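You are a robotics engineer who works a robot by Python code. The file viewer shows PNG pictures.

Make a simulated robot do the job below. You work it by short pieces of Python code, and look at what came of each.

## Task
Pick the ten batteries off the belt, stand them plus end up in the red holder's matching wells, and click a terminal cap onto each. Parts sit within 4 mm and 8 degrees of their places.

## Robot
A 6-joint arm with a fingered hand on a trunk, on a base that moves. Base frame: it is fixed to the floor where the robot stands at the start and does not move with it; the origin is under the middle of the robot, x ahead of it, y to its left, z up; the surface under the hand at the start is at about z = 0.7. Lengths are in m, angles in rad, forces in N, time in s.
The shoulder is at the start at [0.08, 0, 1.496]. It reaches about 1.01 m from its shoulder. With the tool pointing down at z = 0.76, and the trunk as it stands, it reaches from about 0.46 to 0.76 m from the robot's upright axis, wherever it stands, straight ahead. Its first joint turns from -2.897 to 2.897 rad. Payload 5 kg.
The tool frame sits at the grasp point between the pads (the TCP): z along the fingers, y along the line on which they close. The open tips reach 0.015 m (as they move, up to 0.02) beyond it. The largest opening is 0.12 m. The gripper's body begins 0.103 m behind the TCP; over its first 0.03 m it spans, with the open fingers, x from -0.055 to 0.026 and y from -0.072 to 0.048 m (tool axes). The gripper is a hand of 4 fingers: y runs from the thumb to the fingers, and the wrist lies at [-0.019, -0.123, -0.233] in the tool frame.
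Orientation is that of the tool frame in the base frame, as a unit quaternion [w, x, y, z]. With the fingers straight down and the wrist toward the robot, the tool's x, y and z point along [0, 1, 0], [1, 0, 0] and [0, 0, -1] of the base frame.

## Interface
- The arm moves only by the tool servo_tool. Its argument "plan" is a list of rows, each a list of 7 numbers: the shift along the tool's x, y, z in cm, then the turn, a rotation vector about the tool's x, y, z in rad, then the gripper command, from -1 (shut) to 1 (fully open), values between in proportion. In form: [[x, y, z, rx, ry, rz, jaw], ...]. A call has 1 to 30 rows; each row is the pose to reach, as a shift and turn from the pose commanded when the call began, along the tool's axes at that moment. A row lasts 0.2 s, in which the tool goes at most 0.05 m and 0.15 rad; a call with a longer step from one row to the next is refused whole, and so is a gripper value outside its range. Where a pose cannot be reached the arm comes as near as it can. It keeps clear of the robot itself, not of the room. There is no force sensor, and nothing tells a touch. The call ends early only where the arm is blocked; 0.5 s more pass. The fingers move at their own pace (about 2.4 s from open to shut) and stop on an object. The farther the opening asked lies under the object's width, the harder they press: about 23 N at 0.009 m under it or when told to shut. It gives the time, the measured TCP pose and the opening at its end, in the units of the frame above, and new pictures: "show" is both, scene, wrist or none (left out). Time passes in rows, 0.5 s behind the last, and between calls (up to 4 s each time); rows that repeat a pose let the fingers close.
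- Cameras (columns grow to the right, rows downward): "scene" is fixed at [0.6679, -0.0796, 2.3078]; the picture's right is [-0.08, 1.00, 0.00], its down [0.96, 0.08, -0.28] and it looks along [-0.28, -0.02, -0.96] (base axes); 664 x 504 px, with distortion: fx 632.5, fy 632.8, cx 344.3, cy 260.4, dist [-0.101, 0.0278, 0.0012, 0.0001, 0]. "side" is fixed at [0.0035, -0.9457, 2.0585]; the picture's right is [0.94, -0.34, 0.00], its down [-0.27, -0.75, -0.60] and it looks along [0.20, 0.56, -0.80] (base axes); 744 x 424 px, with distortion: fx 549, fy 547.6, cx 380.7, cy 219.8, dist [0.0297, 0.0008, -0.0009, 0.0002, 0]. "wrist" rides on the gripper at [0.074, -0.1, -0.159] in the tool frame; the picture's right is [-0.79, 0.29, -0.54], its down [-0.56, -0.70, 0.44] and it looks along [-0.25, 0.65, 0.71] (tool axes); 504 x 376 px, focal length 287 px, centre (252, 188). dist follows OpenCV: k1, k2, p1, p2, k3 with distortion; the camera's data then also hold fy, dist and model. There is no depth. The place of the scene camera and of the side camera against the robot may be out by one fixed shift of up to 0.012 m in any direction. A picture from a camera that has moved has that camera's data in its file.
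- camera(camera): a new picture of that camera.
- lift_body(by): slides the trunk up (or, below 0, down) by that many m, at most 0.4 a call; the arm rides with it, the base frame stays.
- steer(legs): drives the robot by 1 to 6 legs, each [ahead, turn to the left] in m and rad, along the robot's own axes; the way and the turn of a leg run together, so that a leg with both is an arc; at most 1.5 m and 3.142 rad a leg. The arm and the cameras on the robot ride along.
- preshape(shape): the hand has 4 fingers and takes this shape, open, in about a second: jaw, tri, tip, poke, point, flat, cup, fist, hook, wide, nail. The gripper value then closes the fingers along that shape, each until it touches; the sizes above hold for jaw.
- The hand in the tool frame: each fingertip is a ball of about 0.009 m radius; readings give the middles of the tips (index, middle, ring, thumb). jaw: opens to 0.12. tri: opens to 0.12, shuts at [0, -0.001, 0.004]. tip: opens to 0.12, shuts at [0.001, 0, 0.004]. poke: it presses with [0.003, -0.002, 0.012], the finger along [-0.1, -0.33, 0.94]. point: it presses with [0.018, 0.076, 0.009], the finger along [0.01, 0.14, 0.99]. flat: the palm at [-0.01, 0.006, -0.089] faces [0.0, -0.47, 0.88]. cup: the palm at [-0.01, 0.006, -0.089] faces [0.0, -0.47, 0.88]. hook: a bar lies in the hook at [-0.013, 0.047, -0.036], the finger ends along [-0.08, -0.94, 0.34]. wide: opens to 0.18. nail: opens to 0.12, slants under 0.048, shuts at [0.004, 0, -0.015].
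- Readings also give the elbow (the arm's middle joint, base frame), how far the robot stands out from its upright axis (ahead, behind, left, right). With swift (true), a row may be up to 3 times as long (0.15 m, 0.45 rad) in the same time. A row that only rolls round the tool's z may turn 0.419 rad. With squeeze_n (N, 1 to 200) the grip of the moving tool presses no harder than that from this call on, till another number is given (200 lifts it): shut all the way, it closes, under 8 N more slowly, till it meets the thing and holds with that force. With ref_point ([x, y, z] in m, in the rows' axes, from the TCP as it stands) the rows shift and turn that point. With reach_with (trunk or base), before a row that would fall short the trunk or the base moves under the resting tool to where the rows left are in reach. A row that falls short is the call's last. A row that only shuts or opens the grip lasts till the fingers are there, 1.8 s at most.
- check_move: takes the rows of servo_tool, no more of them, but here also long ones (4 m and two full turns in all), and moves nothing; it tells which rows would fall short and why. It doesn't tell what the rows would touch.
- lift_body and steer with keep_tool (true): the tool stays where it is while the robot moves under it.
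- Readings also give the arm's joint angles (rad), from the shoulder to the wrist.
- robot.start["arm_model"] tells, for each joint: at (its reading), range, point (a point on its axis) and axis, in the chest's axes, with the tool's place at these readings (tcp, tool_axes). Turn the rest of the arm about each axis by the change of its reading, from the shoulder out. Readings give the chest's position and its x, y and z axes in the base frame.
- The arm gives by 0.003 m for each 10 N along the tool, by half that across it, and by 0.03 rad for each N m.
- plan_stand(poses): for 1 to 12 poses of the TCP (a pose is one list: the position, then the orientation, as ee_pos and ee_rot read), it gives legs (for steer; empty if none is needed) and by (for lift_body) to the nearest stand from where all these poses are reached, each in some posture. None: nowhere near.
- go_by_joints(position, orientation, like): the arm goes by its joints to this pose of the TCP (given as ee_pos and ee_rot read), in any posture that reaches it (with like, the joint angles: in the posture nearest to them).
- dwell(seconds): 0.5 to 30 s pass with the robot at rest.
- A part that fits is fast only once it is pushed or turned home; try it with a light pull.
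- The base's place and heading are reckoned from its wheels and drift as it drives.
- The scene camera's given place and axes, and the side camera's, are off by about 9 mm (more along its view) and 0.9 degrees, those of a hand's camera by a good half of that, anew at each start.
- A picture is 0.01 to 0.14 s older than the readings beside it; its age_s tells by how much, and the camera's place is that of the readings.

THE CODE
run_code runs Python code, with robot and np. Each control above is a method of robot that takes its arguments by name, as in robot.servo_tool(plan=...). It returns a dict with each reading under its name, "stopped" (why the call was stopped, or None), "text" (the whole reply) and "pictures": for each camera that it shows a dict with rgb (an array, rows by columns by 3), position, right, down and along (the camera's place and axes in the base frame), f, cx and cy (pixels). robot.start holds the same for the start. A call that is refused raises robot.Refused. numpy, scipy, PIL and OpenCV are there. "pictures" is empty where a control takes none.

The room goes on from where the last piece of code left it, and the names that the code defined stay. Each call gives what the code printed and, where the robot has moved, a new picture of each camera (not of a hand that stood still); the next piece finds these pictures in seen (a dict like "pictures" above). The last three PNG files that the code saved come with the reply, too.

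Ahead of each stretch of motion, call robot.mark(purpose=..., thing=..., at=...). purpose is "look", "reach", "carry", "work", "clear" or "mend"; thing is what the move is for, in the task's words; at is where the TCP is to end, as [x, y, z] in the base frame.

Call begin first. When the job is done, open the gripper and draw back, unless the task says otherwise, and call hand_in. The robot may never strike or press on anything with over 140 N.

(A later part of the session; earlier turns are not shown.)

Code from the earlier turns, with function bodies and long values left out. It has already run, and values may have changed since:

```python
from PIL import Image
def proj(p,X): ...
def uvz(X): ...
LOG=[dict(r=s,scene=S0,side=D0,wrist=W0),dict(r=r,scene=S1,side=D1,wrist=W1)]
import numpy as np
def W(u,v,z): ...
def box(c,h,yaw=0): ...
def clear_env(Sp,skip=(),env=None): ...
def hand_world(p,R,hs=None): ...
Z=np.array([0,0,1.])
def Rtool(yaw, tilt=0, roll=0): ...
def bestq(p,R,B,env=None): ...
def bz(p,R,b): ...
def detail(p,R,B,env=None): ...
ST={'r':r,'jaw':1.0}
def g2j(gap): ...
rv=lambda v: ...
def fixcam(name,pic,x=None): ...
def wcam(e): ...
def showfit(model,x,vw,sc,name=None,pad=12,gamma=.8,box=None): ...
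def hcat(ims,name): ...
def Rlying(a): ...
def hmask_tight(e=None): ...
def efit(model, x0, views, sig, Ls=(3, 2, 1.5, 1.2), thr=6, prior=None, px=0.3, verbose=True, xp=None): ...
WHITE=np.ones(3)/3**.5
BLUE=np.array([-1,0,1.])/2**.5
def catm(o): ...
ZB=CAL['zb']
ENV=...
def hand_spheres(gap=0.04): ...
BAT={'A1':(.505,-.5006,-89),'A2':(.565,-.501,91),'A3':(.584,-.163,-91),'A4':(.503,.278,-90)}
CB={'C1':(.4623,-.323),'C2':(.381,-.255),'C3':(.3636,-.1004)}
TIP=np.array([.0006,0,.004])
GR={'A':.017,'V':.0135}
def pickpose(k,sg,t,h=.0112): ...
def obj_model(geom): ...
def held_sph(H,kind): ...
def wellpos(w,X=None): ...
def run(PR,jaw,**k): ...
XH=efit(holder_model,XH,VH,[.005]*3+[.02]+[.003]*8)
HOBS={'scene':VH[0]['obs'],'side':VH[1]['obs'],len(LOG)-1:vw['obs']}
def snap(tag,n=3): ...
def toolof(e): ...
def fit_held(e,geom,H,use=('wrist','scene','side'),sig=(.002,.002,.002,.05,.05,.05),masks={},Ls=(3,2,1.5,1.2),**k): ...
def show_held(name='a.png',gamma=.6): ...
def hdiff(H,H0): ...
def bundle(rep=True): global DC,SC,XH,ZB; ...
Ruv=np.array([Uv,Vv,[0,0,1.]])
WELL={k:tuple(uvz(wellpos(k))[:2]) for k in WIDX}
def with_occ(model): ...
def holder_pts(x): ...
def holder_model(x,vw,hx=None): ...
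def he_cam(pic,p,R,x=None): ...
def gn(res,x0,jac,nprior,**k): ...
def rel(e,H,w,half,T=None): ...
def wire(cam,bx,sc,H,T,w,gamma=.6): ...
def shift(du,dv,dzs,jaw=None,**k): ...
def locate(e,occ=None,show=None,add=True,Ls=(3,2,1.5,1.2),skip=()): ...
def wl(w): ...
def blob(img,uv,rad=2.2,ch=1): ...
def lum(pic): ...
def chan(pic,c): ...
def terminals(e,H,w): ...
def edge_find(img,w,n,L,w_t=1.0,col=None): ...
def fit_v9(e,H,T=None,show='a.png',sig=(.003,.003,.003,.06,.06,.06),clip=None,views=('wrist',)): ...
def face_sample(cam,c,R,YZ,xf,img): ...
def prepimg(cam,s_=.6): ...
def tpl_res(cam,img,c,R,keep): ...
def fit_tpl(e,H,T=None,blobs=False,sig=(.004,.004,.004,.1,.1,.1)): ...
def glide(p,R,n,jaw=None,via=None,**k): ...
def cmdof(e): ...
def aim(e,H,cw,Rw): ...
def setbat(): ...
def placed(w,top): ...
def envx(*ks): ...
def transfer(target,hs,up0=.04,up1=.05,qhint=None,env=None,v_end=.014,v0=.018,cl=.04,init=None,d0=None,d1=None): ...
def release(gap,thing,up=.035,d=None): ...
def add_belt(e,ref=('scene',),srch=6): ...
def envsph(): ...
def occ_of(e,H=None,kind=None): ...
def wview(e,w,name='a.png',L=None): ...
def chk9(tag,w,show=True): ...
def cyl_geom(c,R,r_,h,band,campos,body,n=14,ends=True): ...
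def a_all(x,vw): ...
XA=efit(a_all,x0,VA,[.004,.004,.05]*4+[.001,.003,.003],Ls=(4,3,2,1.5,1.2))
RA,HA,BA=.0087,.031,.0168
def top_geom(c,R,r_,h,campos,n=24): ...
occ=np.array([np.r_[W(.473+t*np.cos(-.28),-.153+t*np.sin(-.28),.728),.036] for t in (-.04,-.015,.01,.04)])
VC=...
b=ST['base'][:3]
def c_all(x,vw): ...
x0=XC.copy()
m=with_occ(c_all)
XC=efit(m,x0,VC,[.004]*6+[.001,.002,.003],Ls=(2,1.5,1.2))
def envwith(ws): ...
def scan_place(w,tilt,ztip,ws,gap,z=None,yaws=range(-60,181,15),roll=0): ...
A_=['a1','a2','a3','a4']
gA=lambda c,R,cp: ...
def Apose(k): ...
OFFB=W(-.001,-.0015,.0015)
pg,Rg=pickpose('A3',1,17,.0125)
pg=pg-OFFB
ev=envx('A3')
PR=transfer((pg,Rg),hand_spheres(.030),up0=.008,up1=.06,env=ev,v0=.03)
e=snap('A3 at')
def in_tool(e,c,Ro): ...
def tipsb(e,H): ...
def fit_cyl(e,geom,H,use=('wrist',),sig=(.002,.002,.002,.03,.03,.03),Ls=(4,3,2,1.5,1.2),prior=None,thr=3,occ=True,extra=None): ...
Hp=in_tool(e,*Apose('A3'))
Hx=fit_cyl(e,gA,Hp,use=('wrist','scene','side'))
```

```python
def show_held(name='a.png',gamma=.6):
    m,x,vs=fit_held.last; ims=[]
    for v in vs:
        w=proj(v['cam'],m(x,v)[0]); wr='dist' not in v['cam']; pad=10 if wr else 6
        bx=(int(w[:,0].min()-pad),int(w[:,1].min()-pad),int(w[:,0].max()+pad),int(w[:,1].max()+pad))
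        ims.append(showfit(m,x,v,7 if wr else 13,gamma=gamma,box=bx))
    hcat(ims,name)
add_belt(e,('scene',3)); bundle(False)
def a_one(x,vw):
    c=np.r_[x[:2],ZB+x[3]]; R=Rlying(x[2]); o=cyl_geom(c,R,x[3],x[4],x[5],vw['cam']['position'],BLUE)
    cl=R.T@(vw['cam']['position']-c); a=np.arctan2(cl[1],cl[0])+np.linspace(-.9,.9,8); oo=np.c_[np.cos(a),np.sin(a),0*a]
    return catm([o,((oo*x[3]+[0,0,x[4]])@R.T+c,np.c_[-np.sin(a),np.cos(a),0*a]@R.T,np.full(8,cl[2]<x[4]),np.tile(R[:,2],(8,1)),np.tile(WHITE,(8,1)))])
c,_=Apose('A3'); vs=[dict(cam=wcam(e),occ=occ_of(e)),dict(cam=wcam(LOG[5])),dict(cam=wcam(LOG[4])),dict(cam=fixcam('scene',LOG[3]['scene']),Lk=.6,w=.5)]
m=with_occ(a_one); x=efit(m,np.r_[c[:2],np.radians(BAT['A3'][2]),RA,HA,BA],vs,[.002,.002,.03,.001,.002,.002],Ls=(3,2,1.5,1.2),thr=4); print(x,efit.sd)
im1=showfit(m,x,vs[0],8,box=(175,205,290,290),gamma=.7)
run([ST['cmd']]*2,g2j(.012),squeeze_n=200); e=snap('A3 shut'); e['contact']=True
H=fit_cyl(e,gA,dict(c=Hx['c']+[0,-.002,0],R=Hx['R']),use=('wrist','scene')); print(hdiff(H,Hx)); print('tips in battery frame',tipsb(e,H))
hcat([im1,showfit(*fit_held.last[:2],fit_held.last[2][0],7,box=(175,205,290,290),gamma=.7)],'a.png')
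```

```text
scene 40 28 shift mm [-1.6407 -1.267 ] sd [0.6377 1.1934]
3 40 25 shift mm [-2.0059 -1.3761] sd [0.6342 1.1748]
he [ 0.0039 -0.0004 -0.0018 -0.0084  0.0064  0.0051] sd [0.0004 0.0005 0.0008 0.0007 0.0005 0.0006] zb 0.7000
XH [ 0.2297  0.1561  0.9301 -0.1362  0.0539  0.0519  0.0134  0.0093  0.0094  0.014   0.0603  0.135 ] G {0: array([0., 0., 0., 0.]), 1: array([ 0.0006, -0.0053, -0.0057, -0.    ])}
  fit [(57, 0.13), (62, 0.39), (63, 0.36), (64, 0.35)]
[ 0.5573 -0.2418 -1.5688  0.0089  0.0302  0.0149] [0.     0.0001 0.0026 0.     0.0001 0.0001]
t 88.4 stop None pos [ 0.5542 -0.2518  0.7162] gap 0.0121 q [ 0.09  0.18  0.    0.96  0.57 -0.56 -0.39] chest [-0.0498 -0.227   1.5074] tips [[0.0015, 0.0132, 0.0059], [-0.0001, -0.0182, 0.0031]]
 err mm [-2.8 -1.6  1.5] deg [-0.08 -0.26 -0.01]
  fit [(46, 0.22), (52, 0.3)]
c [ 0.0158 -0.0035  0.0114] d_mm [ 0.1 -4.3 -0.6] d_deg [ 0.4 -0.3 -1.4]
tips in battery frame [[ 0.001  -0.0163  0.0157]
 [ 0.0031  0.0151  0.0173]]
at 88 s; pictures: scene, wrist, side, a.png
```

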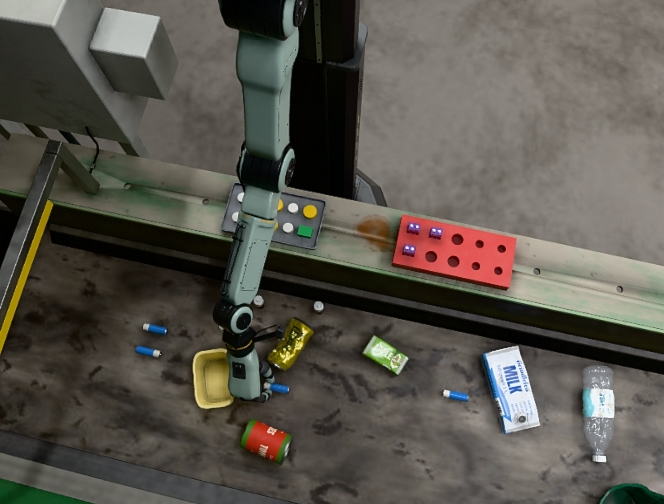

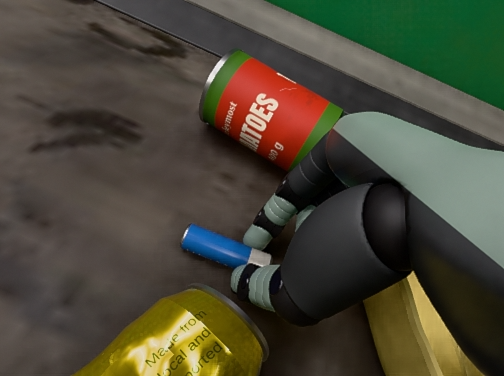

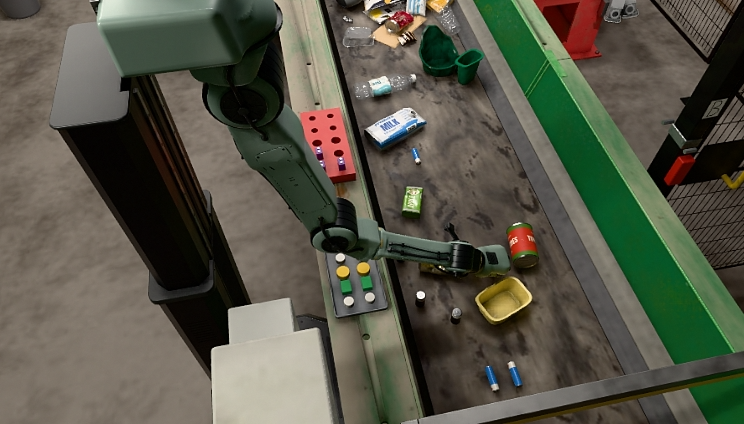

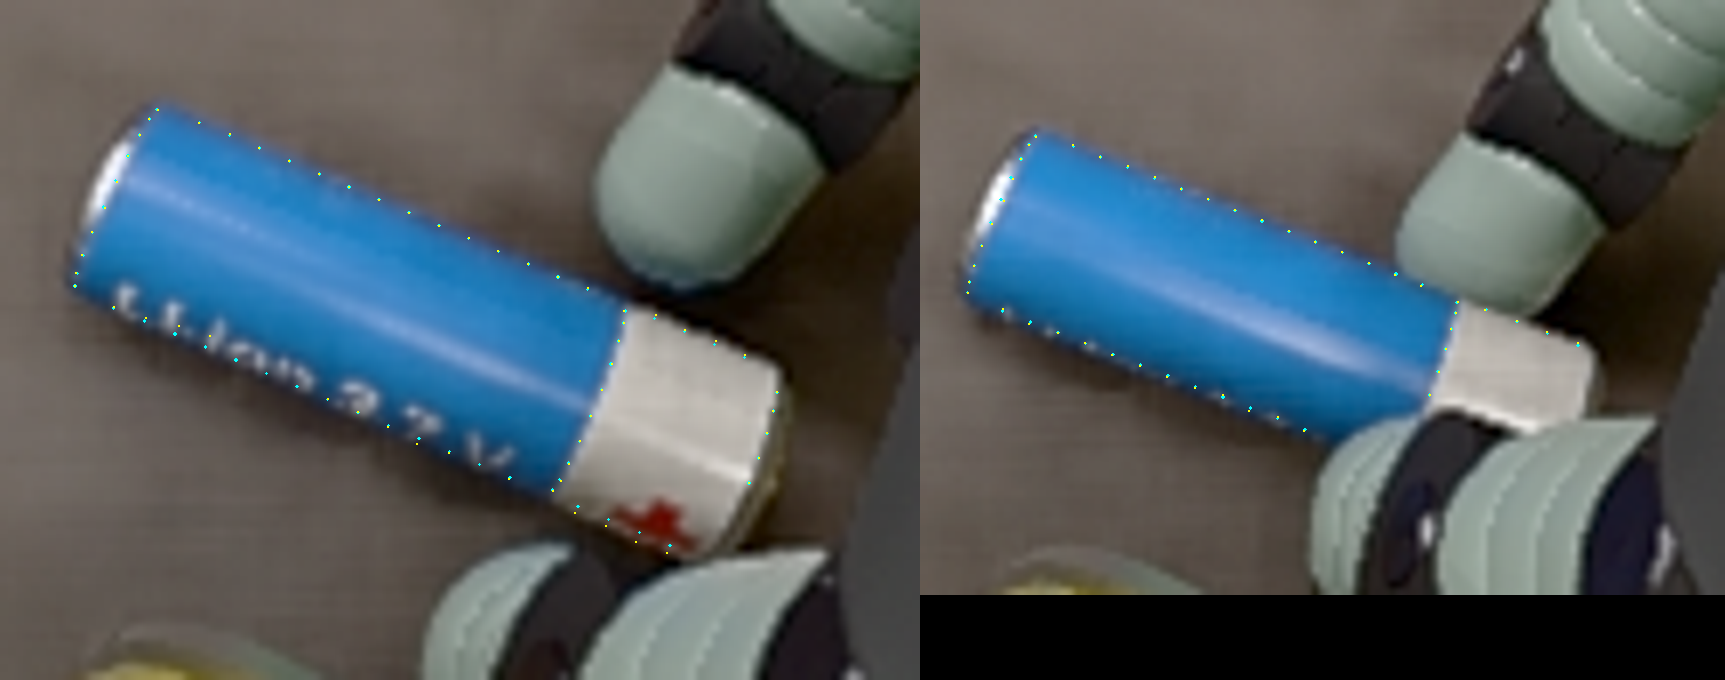

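```python
RA,HA,BA,FA_=.0088,.0302,.0149,.0315
HELD=fit_cyl(e,gA,H,use=('wrist','scene')); print(hdiff(HELD,H))
def frame(a,y):
    a=a/np.linalg.norm(a); y=y-a*(a@y); y/=np.linalg.norm(y); return np.c_[np.cross(y,a),y,a]
def dirs(yaw):
    y=np.radians(yaw); return W(np.sin(y),-np.cos(y),0),W(np.cos(y),np.sin(y),0)   # d (tool -x / ahead), tool y
def tool_cyl(H,foot,lean,yaw,half):
    d,y=dirs(yaw); ax=Z*np.cos(np.radians(lean))+d*np.sin(np.radians(lean))
    R=frame(ax,y)@frame(H['R'][:,2],np.array([0,1.,0])).T
    return foot-R@(H['c']-H['R'][:,2]*half),R
def relc(e,H,w,half,yaw):
    p,R=toolof(e); c=p+R@H['c']; ax=R@H['R'][:,2]; f=c-ax*half-wellpos(w); d,y=dirs(yaw)
    return np.array([f@d,f@y,f[2]]),np.degrees([np.arcsin(ax@d),np.arcsin(ax@y)])
def prel(*a): f,l=relc(*a); return 'foot along,across,z mm %s lean %s'%(np.round(1000*f,1),np.round(l,1))
ENV.pop('A3',None); w='a4'; yaw=105; d,yv=dirs(yaw)
OFFH=W(-.0015,-.0005,-.0003)
pt,Rt=tool_cyl(HELD,wellpos(w)-d*.002+[0,0,.0055],7,yaw,FA_); pt=pt-OFFH; print(detail(pt,Rt,ST['base']))
pe,Re=tool_cyl(HELD,wellpos(w)+[0,0,-.019],0,yaw,FA_); print('at depth',clear_env(hand_world(pe,Re,hand_spheres(.028))),detail(pe,Re,ST['base']))
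hs=np.r_[hand_spheres(.016),held_sph(HELD,'A')]
PR=transfer((pt,Rt),hs,up0=.065,up1=.04,v0=.015)
robot.mark(purpose='carry',thing='blue battery',at=list(map(float,pe)))
run(PR,ST['jaw']); e=snap('a4 hover',5); locate(e,occ_of(e,HELD,'A'))
Hx=fit_cyl(e,gA,HELD); print('wrist',hdiff(Hx,HELD),prel(e,Hx,w,FA_,yaw),efit.sd)
Hx=fit_cyl(e,gA,Hx,use=('wrist','scene','side'),Ls=(2,1.5,1.2)); print('3 views',hdiff(Hx,HELD),prel(e,Hx,w,FA_,yaw),efit.sd); show_held('b.png'); wview(e,w)
```

```text
fit [(46, 0.13), (51, 0.42)]
c [ 0.0165 -0.0032  0.0123] d_mm [0.7 0.3 0.9] d_deg [ 0.1  0.4 -0.2]
sc 1.45 z 1.51 q [-1.56 -0.06  0.    1.75 -0.94 -0.74 -0.28] env 0.119 in_r3/8 col 0.048
at depth (0.020659194908648235, 'holder', 0) sc 1.44 z 1.51 q [-1.61 -0.06  0.    1.6  -1.26 -0.7  -0.01] env 0.091 holder/8 col 0.047
  q goal [-1.56 -0.06  0.    1.75 -0.94 -0.74 -0.28] cost 0.35 rows 27 arm (0.052, 'tray', 11, 0) hand (0.003, 'holder', 54, 26) col 0.034 jm 0.61 q4min 0.98 |q6|min 0.57
  mid-path rows 80 arm (0.072, 'tray', 11, 0) hand (0.031, 'lemon', 0, 1) col 0.033 jm 0.60 q4min 1.28 |q6|min 0.76
t 94.2 stop None pos [0.2648 0.2644 0.9875] gap 0.0097 q [-1.56 -0.06  0.    1.74 -0.95 -0.74 -0.27] chest [-0.0498 -0.2268  1.5074] tips [[0.0022, 0.0152, 0.0047], [0.0007, -0.0155, 0.004]]
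 err mm [-2.2 -0.4  0.1] deg [-0.1  -0.34 -0.38]
  locate n 216 corr mm [-0.8 -0.7 -0. ] [1.  1.4 3.5] sd [0.07 0.08 0.04] tool-cmd [-1.7 -1.  -0.1]
  fit [(18, 0.69)]
wrist c [ 0.0141 -0.0007  0.0162] d_mm [-2.4  2.5  3.9] d_deg [ 0.6  1.6 -1.7] foot along,across,z mm [1.4 0.9 6.5] lean [8.5 1.8] [0.0002 0.0005 0.0007 0.0293 0.0241 0.0177]
  fit [(13, 0.74), (18, 0.34), (20, 0.43)]
3 views c [ 0.0141 -0.0013  0.0189] d_mm [-2.5  1.9  6.5] d_deg [ 1.9  7.7 -5.2] foot along,across,z mm [ 0.6 -1.7  6.3] lean [14.5  5.6] [0.0001 0.0003 0.0003 0.0293 0.0116 0.0114]
at 94 s; pictures: scene, wrist, side, b.png, a.png
```

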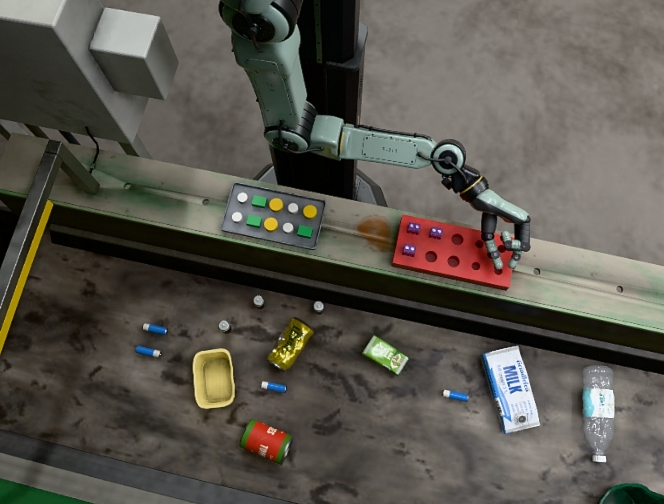

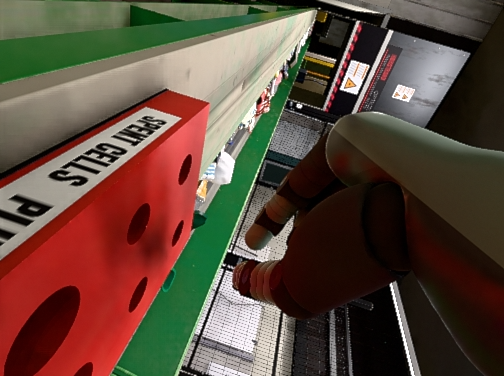

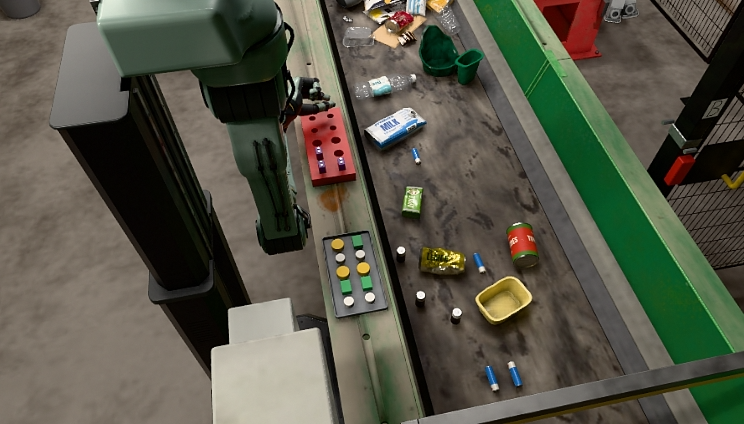

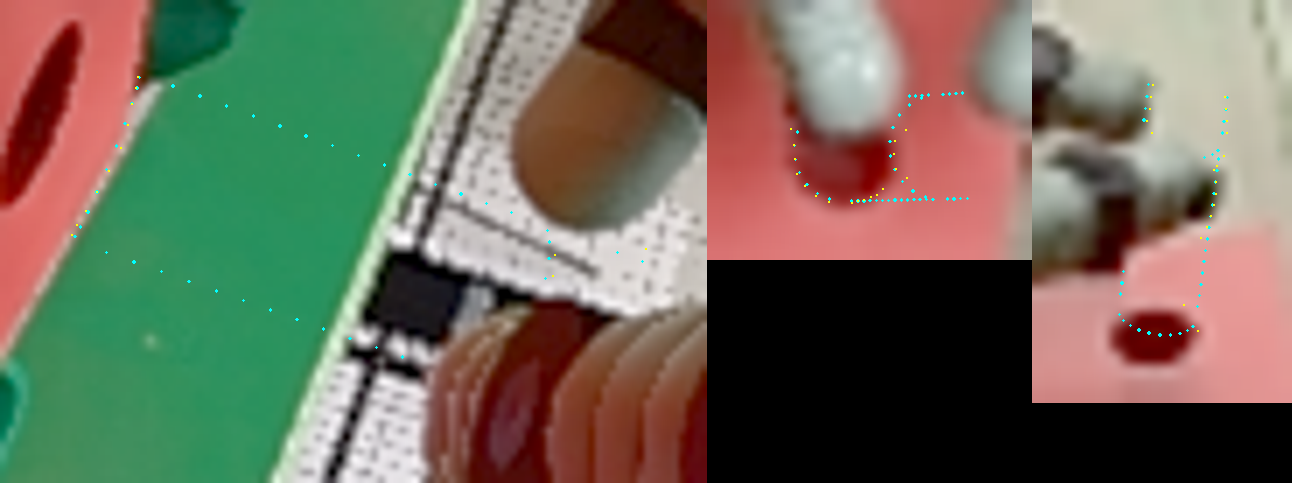

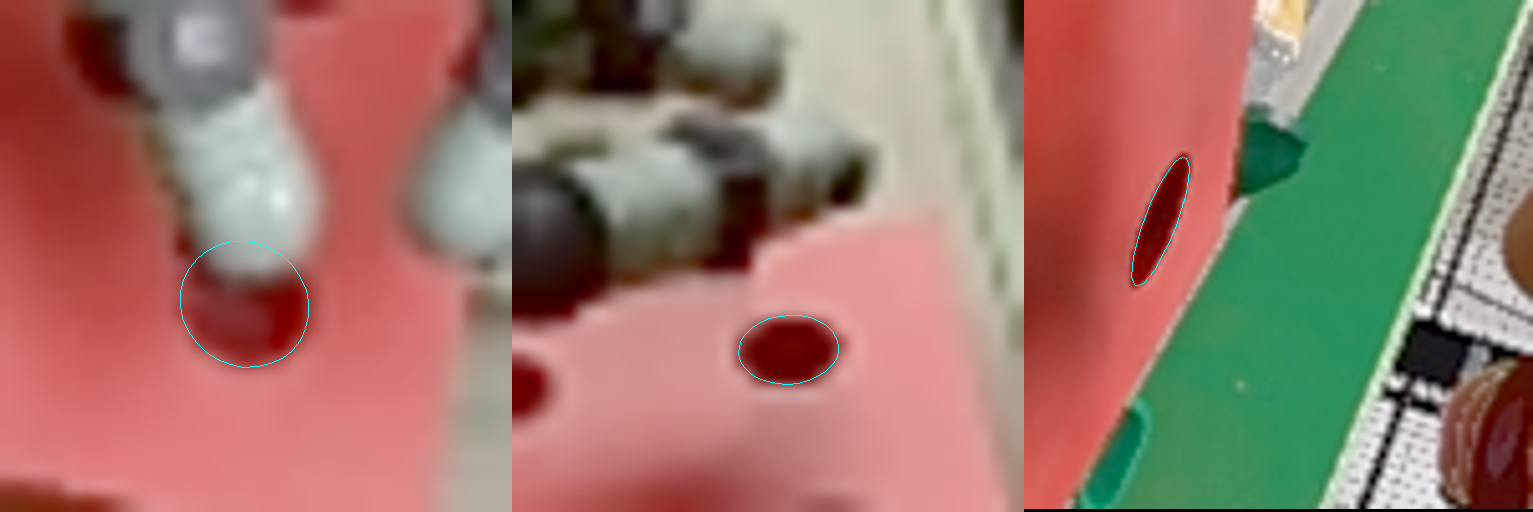

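```python
def refit_A(k,e,extra=()):
    u,v,a=BAT[k]; c=W(u,v,0)
    vs=[dict(cam=fixcam(c_,e[c_]),Lk=1) for c_ in ('scene','side')]+list(extra)
    x=efit(with_occ(a_one),np.r_[c[:2],np.radians(a),RA,HA,BA],vs,[.006,.006,.15,0,0,0],Ls=(4,3,2,1.5,1.2),thr=4)
    BAT[k]=(*uvz(np.r_[x[:2],0])[:2],np.degrees(x[2])); ENV[k]=box([*BAT[k][:2],.709],[.033,.009,.009],x[2]); print(k,BAT[k])
    return x,vs
BAT['A3']=(.579,-.171,-90)
x,vs=refit_A('A3',e); hcat([showfit(a_one,x,v,14) for v in vs],'a.png')
for k in ('A1','A2','A4'): refit_A(k,e)
Image.fromarray(np.clip(np.abs(e['scene']['rgb'].astype(int)-LOG[38]['scene']['rgb'])*4,0,255).astype(np.uint8)).crop((150,280,380,480)).resize((920,800)).save('b.png')
for t in (12,17):
  for g in (.016,.012,.008):
    GR['A']=g; p,R=pickpose('A3',1,t,.0115); print(t,g,[clear_env(hand_world(p,R,hand_spheres(.027)),env={k:ENV[k]}) for k in ('lemon','tub')])
```

```text
fit [(64, 0.19), (56, 0.29)]
A3 (0.5799889957003895, -0.17079188163766298, -87.83423714021583)
  fit [(64, 0.32), (56, 0.3)]
A1 (0.5044663983950541, -0.503537259931148, -89.67449620016959)
  fit [(56, 0.24), (64, 0.26)]
A2 (0.5644173773021606, -0.5033003397456602, 90.24607709515793)
  fit [(56, 0.14), (53, 0.36)]
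A4 (0.5046993132565096, 0.27535468766613874, -90.24745484055902)
12 0.016 [(-0.0008548819918041094, 'lemon', 6), (0.004972871487108347, 'tub', 32)]
12 0.012 [(-0.0017843624905402936, 'lemon', 6), (0.008179826450410911, 'tub', 32)]
12 0.008 [(-0.0026686892449129546, 'lemon', 6), (0.011551824539077066, 'tub', 32)]
17 0.016 [(-0.0004261310156775354, 'lemon', 6), (-0.0009050412583895984, 'tub', 32)]
17 0.012 [(-0.0014480198111314034, 'lemon', 6), (0.0025174988102155474, 'tub', 32)]
17 0.008 [(-0.002437044413901048, 'lemon', 6), (0.006075769649759016, 'tub', 32)]
at 94 s; pictures: a.png, b.png
```

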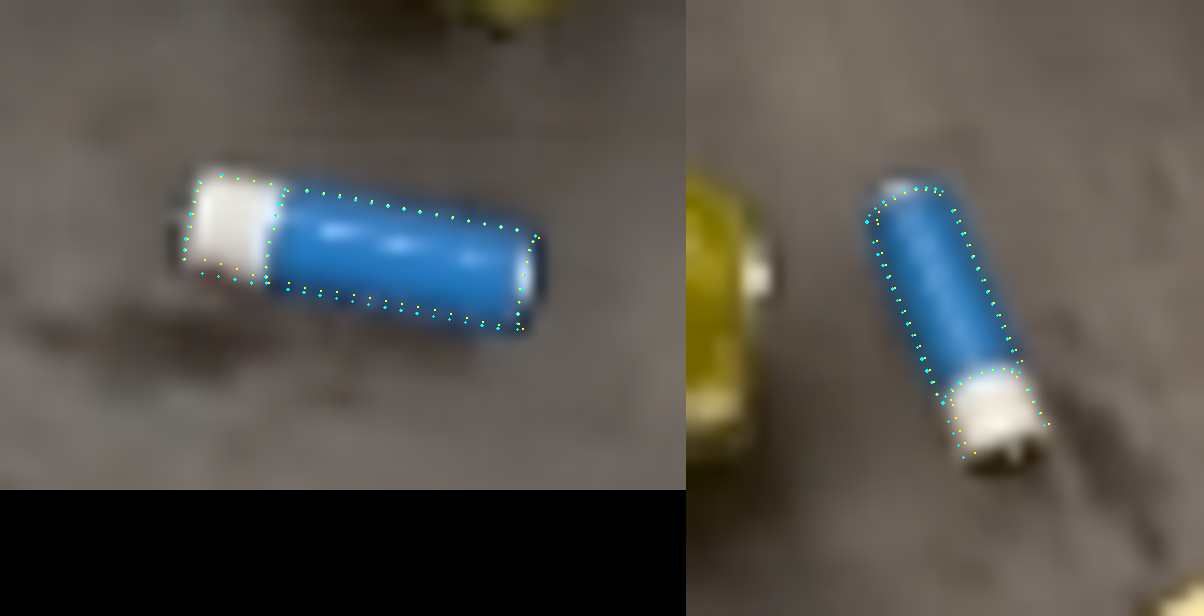

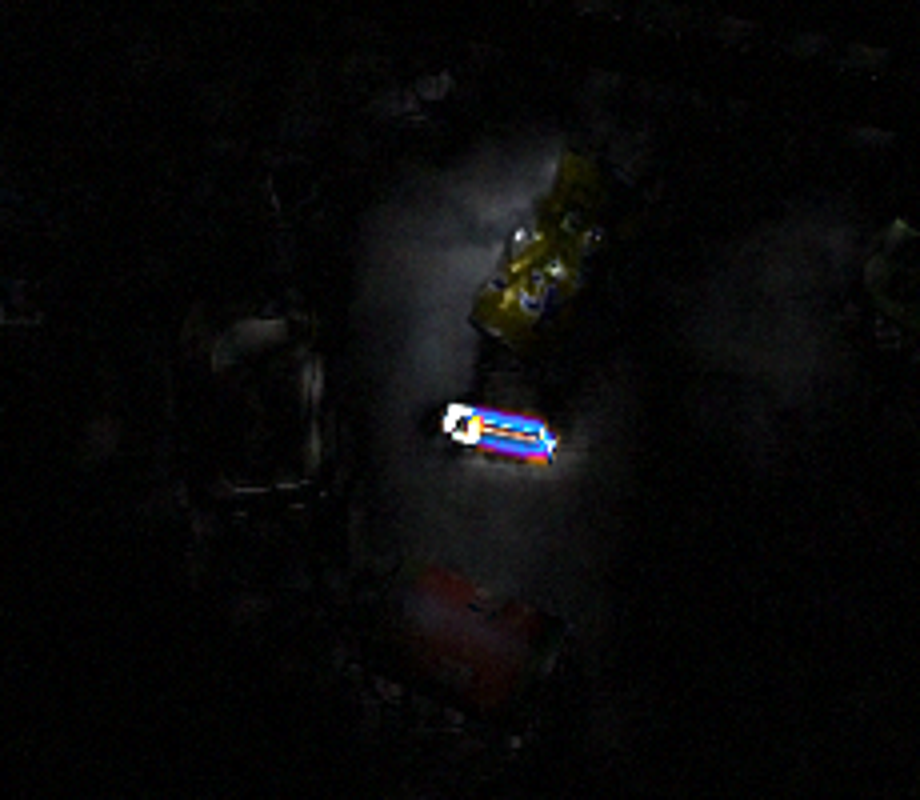

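```python
GR['A']=.014
def pickA(k,sg,t,h=.0115):
    p,R=pickpose(k,sg,t,h); return p+R[:,1]*.002-OFFB,R
OFFB=W(-.0015,-.0015,.001)
pg,Rg=pickA('A3',1,14); ev=envx('A3'); print(detail(pg,Rg,ST['base'],ev))
PR=transfer((pg,Rg),hand_spheres(.030),up0=.01,up1=.06,env=ev,v0=.03)
robot.mark(purpose='mend',thing='blue battery',at=list(map(float,pg)))
run(PR,np.minimum(g2j(.030),np.linspace(ST['jaw'],ST['jaw']+1,len(PR)+1)[1:])); e=snap('A3 at'); e['contact']=True
Hp=in_tool(e,*Apose('A3')); Hx=fit_cyl(e,gA,Hp,use=('wrist','scene')); print(hdiff(Hx,Hp)); tb=tipsb(e,Hx); print('tips in battery frame',tb)
assert tb[:,0].mean()<.004 and abs(tb[:,1].sum())<.009
run([ST['cmd']]*2,-1,squeeze_n=14); e=snap('A3 shut'); e['contact']=True
H=fit_cyl(e,gA,dict(c=Hx['c']+[0,-.001,0],R=Hx['R']),use=('wrist','scene')); print(hdiff(H,Hx)); print('tips in battery frame',tipsb(e,H)); show_held()
```

```text
sc 1.31 z 1.51 q [ 0.07  0.17  0.    0.98  0.5  -0.56 -0.37] env 0.052 tray/11 col 0.087
  q goal [ 0.07  0.17  0.    0.98  0.5  -0.56 -0.37] cost 0.35 rows 25 arm (0.052, 'tray', 11, 24) hand (0.0, 'lemon', 6, 24) col 0.038 jm 0.66 q4min 0.98 |q6|min 0.56
  mid-path rows 80 arm (0.071, 'tray', 11, 79) hand (0.023, 'lemon', 0, 78) col 0.037 jm 0.65 q4min 1.27 |q6|min 0.76
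t 99.6 stop None pos [ 0.5507 -0.2537  0.7162] gap 0.0285 q [ 0.08  0.17  0.    0.98  0.5  -0.56 -0.37] chest [-0.0503 -0.2269  1.5075] tips [[0.0014, 0.0246, 0.0047], [-0.0007, -0.025, 0.0041]]
 err mm [-3.9 -0.2  1.9] deg [-0.01  0.01 -0.12]
  fit [(54, 0.18), (54, 0.3)]
c [ 0.0121 -0.0004  0.0114] d_mm [-0.4 -0.7  0.4] d_deg [-0.  -0.6  0.2]
tips in battery frame [[ 0.0038 -0.025   0.012 ]
 [ 0.0038  0.0246  0.0143]]
t 101.3 stop None pos [ 0.5503 -0.2535  0.716 ] gap 0.0101 q [ 0.08  0.17  0.    0.98  0.5  -0.56 -0.37] chest [-0.0501 -0.2269  1.5074] tips [[0.0026, 0.0133, 0.0052], [0.0001, -0.0175, 0.0038]]
 err mm [-4.3  0.   1.7] deg [-0.1  -0.07 -0.13]
  fit [(44, 0.21), (48, 0.29)]
c [ 0.0124 -0.0015  0.0112] d_mm [ 0.2 -1.1 -0.2] d_deg [ 0.7  0.3 -2.8]
tips in battery frame [[ 0.0034 -0.0142  0.0116]
 [ 0.0041  0.0167  0.0129]]
at 101 s; pictures: scene, wrist, side, a.png
```

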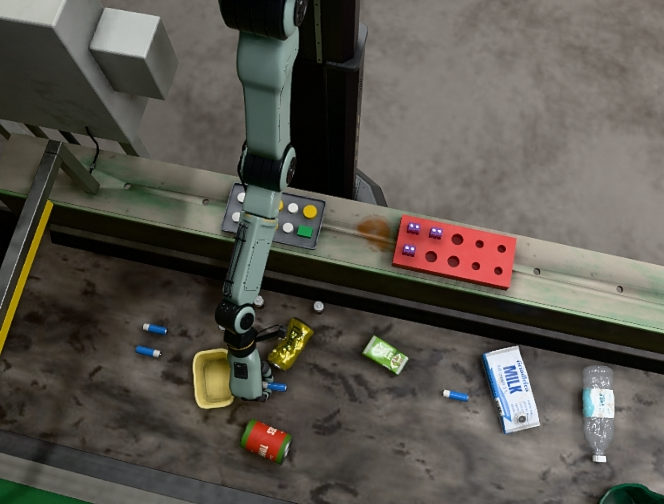

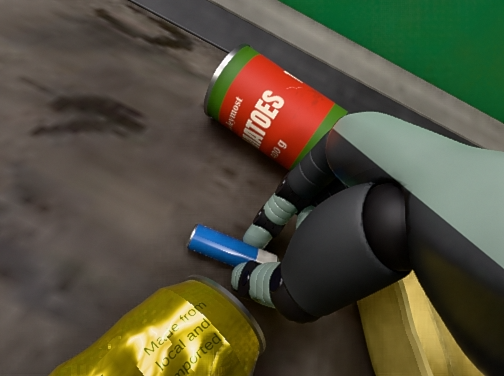

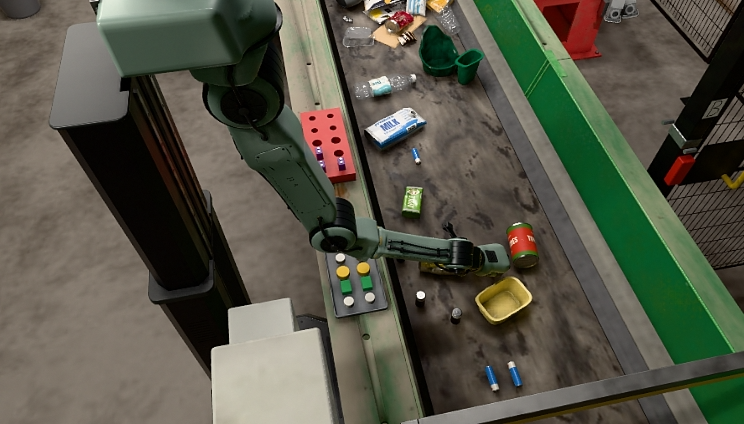

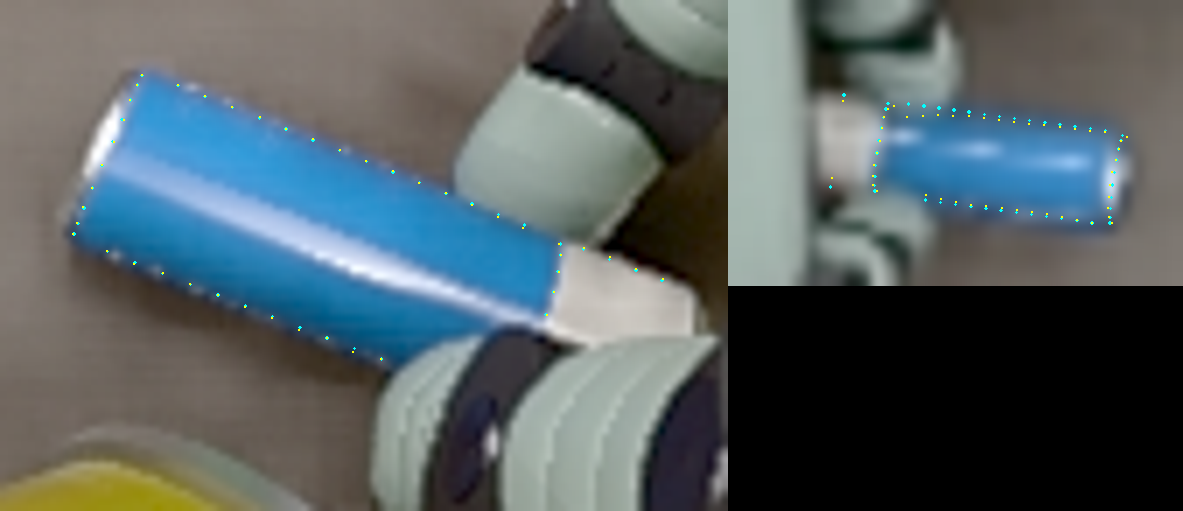

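```python
import inspect
import time
p,R=ST['cmd']; robot.mark(purpose='carry',thing='blue battery',at=list(map(float,wellpos('a4')+[0,0,.05])))
H0=H
r=run([(p+[0,0,dz],R) for dz in (.003,.009,.018,.028)],-1,squeeze_n=14)
e=snap('A3 lifted')
H=fit_cyl(e,gA,H0,use=('wrist','scene','side')); print(hdiff(H,H0)); print(tipsb(e,H)); show_held('a.png')
print(r['opening'] if 'opening' in r else r.keys())
```

```text
t 102.5 stop None pos [ 0.552  -0.2538  0.7448] gap 0.0115 q [ 0.08  0.12  0.    1.13  0.44 -0.65 -0.3 ] chest [-0.0499 -0.2269  1.5074] tips [[0.0024, 0.0143, 0.0044], [0.0013, -0.0189, 0.0034]]
 err mm [-2.6 -0.3  2.5] deg [-0.18 -0.14 -0.14]
  fit [(45, 0.15), (48, 0.38), (0, 0)]
c [ 0.0129 -0.0018  0.0105] d_mm [ 0.6 -0.3 -0.7] d_deg [ 0.1  1.7 -0.2]
[[ 0.0037 -0.0155  0.0124]
 [ 0.0043  0.0177  0.0119]]
dict_keys(['stopped', 'text', 'time_s', 'ee_pos', 'ee_rot', 'finger_gap', 'shape', 'fingertips', 'joint angles', 'elbow', "joints allow a turn about the tool's z of", 'trunk travel left (down, up)', 'robot x, y, heading', 'stands out', 'chest position', 'chest axes', 'pictures'])
at 102 s; pictures: scene, wrist, side, a.png
```

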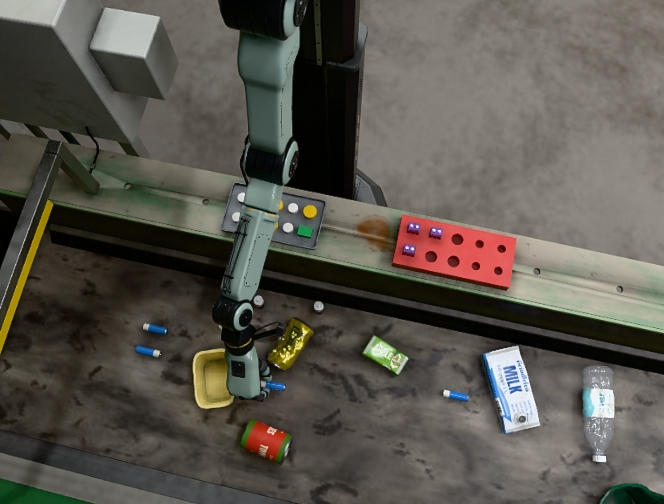

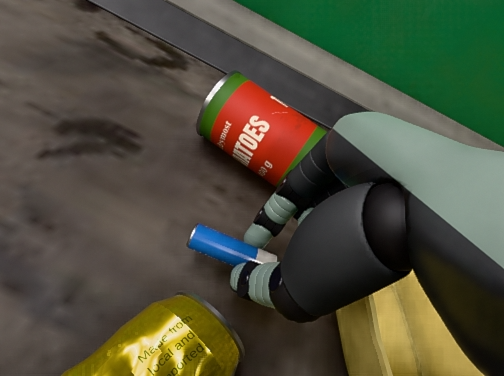

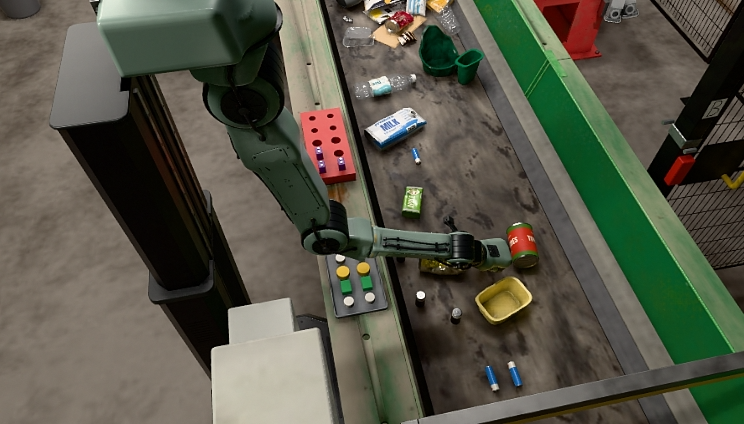

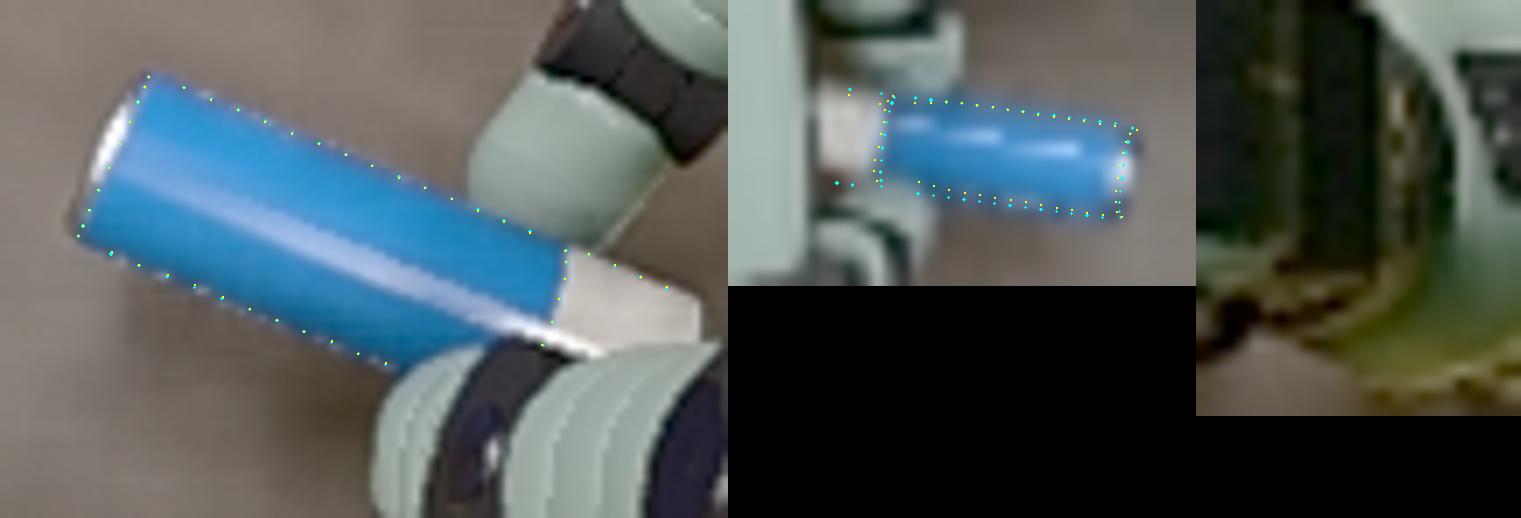

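```python
ENV.pop('A3',None); HELD=H
print(wellpos('a4'),OFFH,HELD.keys())
yaw=105; w='a4'; d,y=dirs(yaw)
pt,Rt=tool_cyl(H,wellpos(w)-d*.002+Z*.006,7,yaw,FA_); pt=pt-OFFH
print(uvz(pt),np.round(Ruv@Rt,2))
print(detail(pt,Rt,ST['base']))
hs=np.r_[hand_spheres(.016),held_sph(H,'A')]
PR=transfer((pt,Rt),hs,up0=.02,up1=.04,v0=.025); print(len(PR))
```

```text
[0.2705 0.2553 0.9301] [-0.0016 -0.0003 -0.0003] dict_keys(['c', 'R'])
[0.2312 0.2901 0.9834] [[-0.34 -0.25  0.91]
 [-0.03  0.97  0.26]
 [-0.94  0.05 -0.33]]
sc 1.44 z 1.51 q [-1.59 -0.07  0.    1.69 -1.14 -0.7  -0.11] env 0.105 in_r3/8 col 0.048
  q goal [-1.59 -0.07  0.    1.69 -1.14 -0.7  -0.11] cost 0.38 rows 24 arm (0.062, 'tray', 11, 0) hand (0.003, 'holder', 54, 23) col 0.035 jm 0.63 q4min 1.16 |q6|min 0.67
  mid-path rows 80 arm (0.067, 'tray', 11, 0) hand (0.024, 'lemon', 3, 0) col 0.035 jm 0.63 q4min 1.22 |q6|min 0.72
24
at 102 s; pictures: none, as the robot has not moved
```

```python
r=run(PR,-1)
e=snap('A3 hover'); H0=H
locate(e,occ_of(e,H,'A'))
H=fit_cyl(e,gA,H0,use=('wrist','scene','side')); print(hdiff(H,H0)); print(prel(e,H,w,FA_,yaw)); show_held('a.png'); wview(e,w,'b.png')
```

```text
t 107.8 stop None pos [0.2636 0.2625 0.9824] gap 0.0111 q [-1.59 -0.08  0.    1.68 -1.16 -0.7  -0.09] chest [-0.0498 -0.2267  1.5074] tips [[0.0024, 0.0143, 0.0044], [0.0013, -0.0189, 0.0034]]
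 err mm [-2.6 -0.5 -1.1] deg [ 0.05 -0.06 -0.32]
  locate n 126 corr mm [-0.  -2.6 -0.6] [ 1.2 -0.6  0. ] sd [0.14 0.28 0.06] tool-cmd [-0.7 -3.6 -1.1]
  fit [(41, 0.44), (28, 0.39), (15, 0.78)]
c [ 0.0125 -0.0007  0.0119] d_mm [-0.4  1.1  1.4] d_deg [-0.9 -3.6  3.1]
foot along,across,z mm [ 1.5 -0.3  5.1] lean [ 3.2 -3.3]
at 108 s; pictures: scene, wrist, side, a.png, b.png
```

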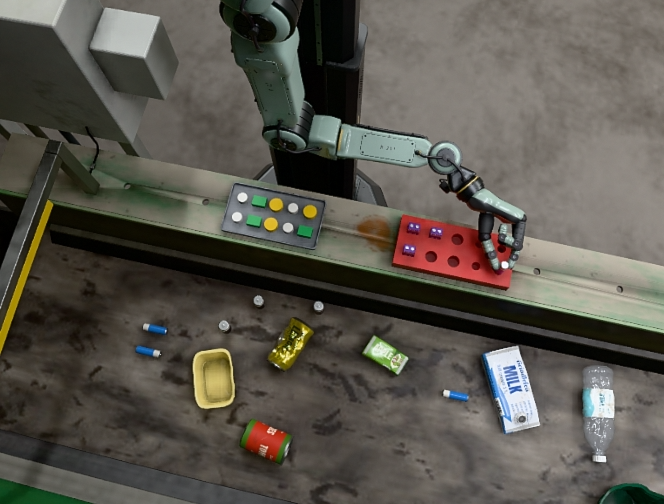

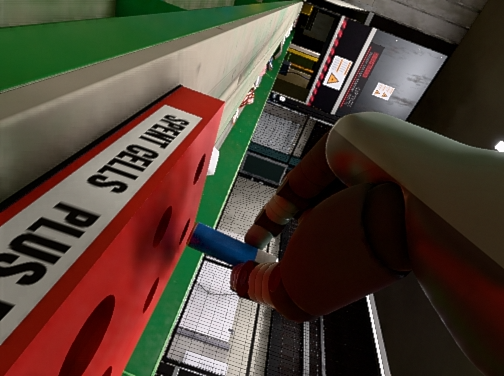

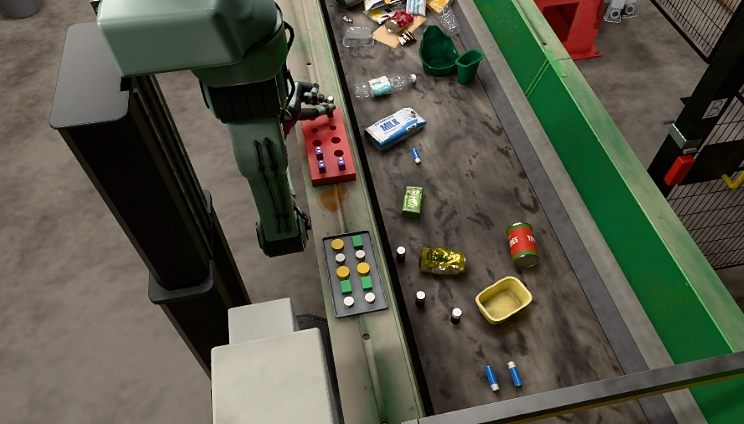

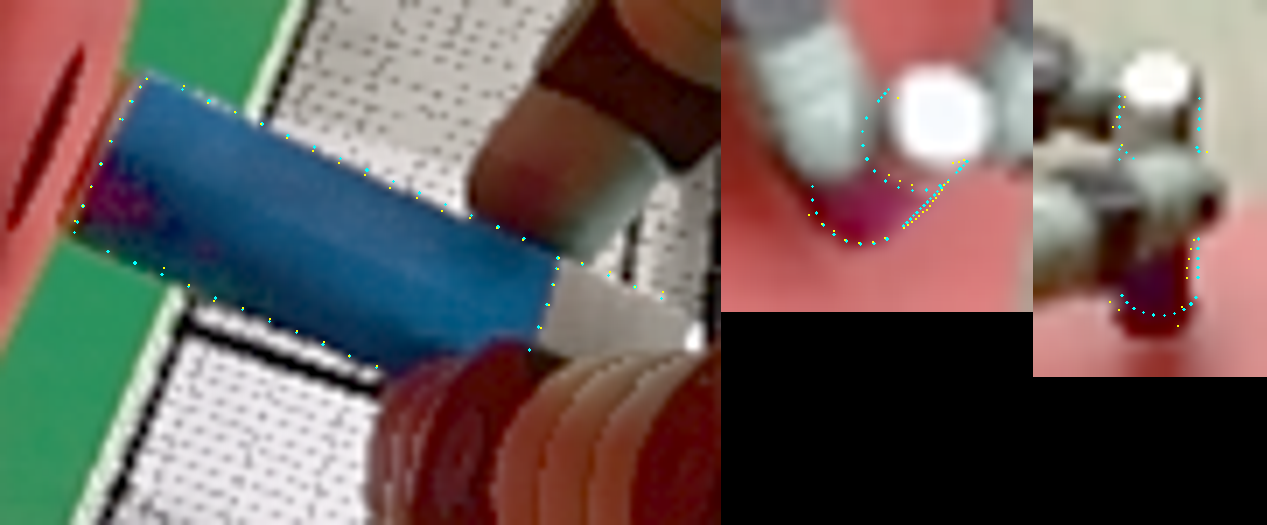

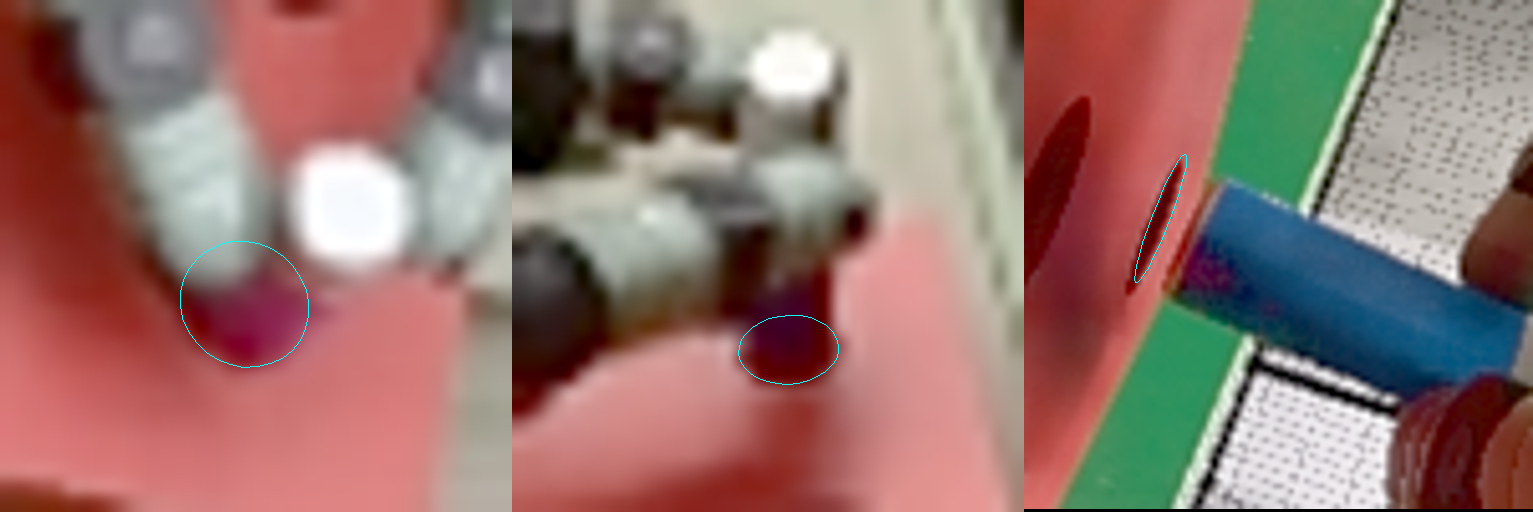

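```python
HOBS.pop(e['i'],None)
print(XH,WELL)
locate(e,occ_of(e,H,'A'),show='c.png',add=False,Ls=(4,3,2,1.5,1.2))
```

```text
[ 0.2297  0.1561  0.9301 -0.1362  0.0539  0.0519  0.0134  0.0093  0.0094  0.014   0.0603  0.135 ] {'r1': (0.17900204391692287, 0.08118688636792602), 'r2': (0.23290811009776924, 0.08118688636792604), 'r3': (0.17900204391692287, 0.13316279269761586), 'c1': (0.23290811009776924, 0.13316279269761586), 'c2': (0.17900204391692284, 0.1851386990273057), 'c3': (0.23290811009776924, 0.18513869902730568), 'a1': (0.17900204391692287, 0.23711460535699552), 'a2': (0.23290811009776924, 0.23711460535699552), 'a3': (0.17900204391692287, 0.28909051168668537), 'a4': (0.23290811009776927, 0.28909051168668537)}
  locate n 125 corr mm [-0.1 -2.6 -0.6] [ 1.2 -0.6  0.1] sd [0.14 0.28 0.06] tool-cmd [-0.7 -3.6 -1.1]
at 108 s; pictures: c.png
```

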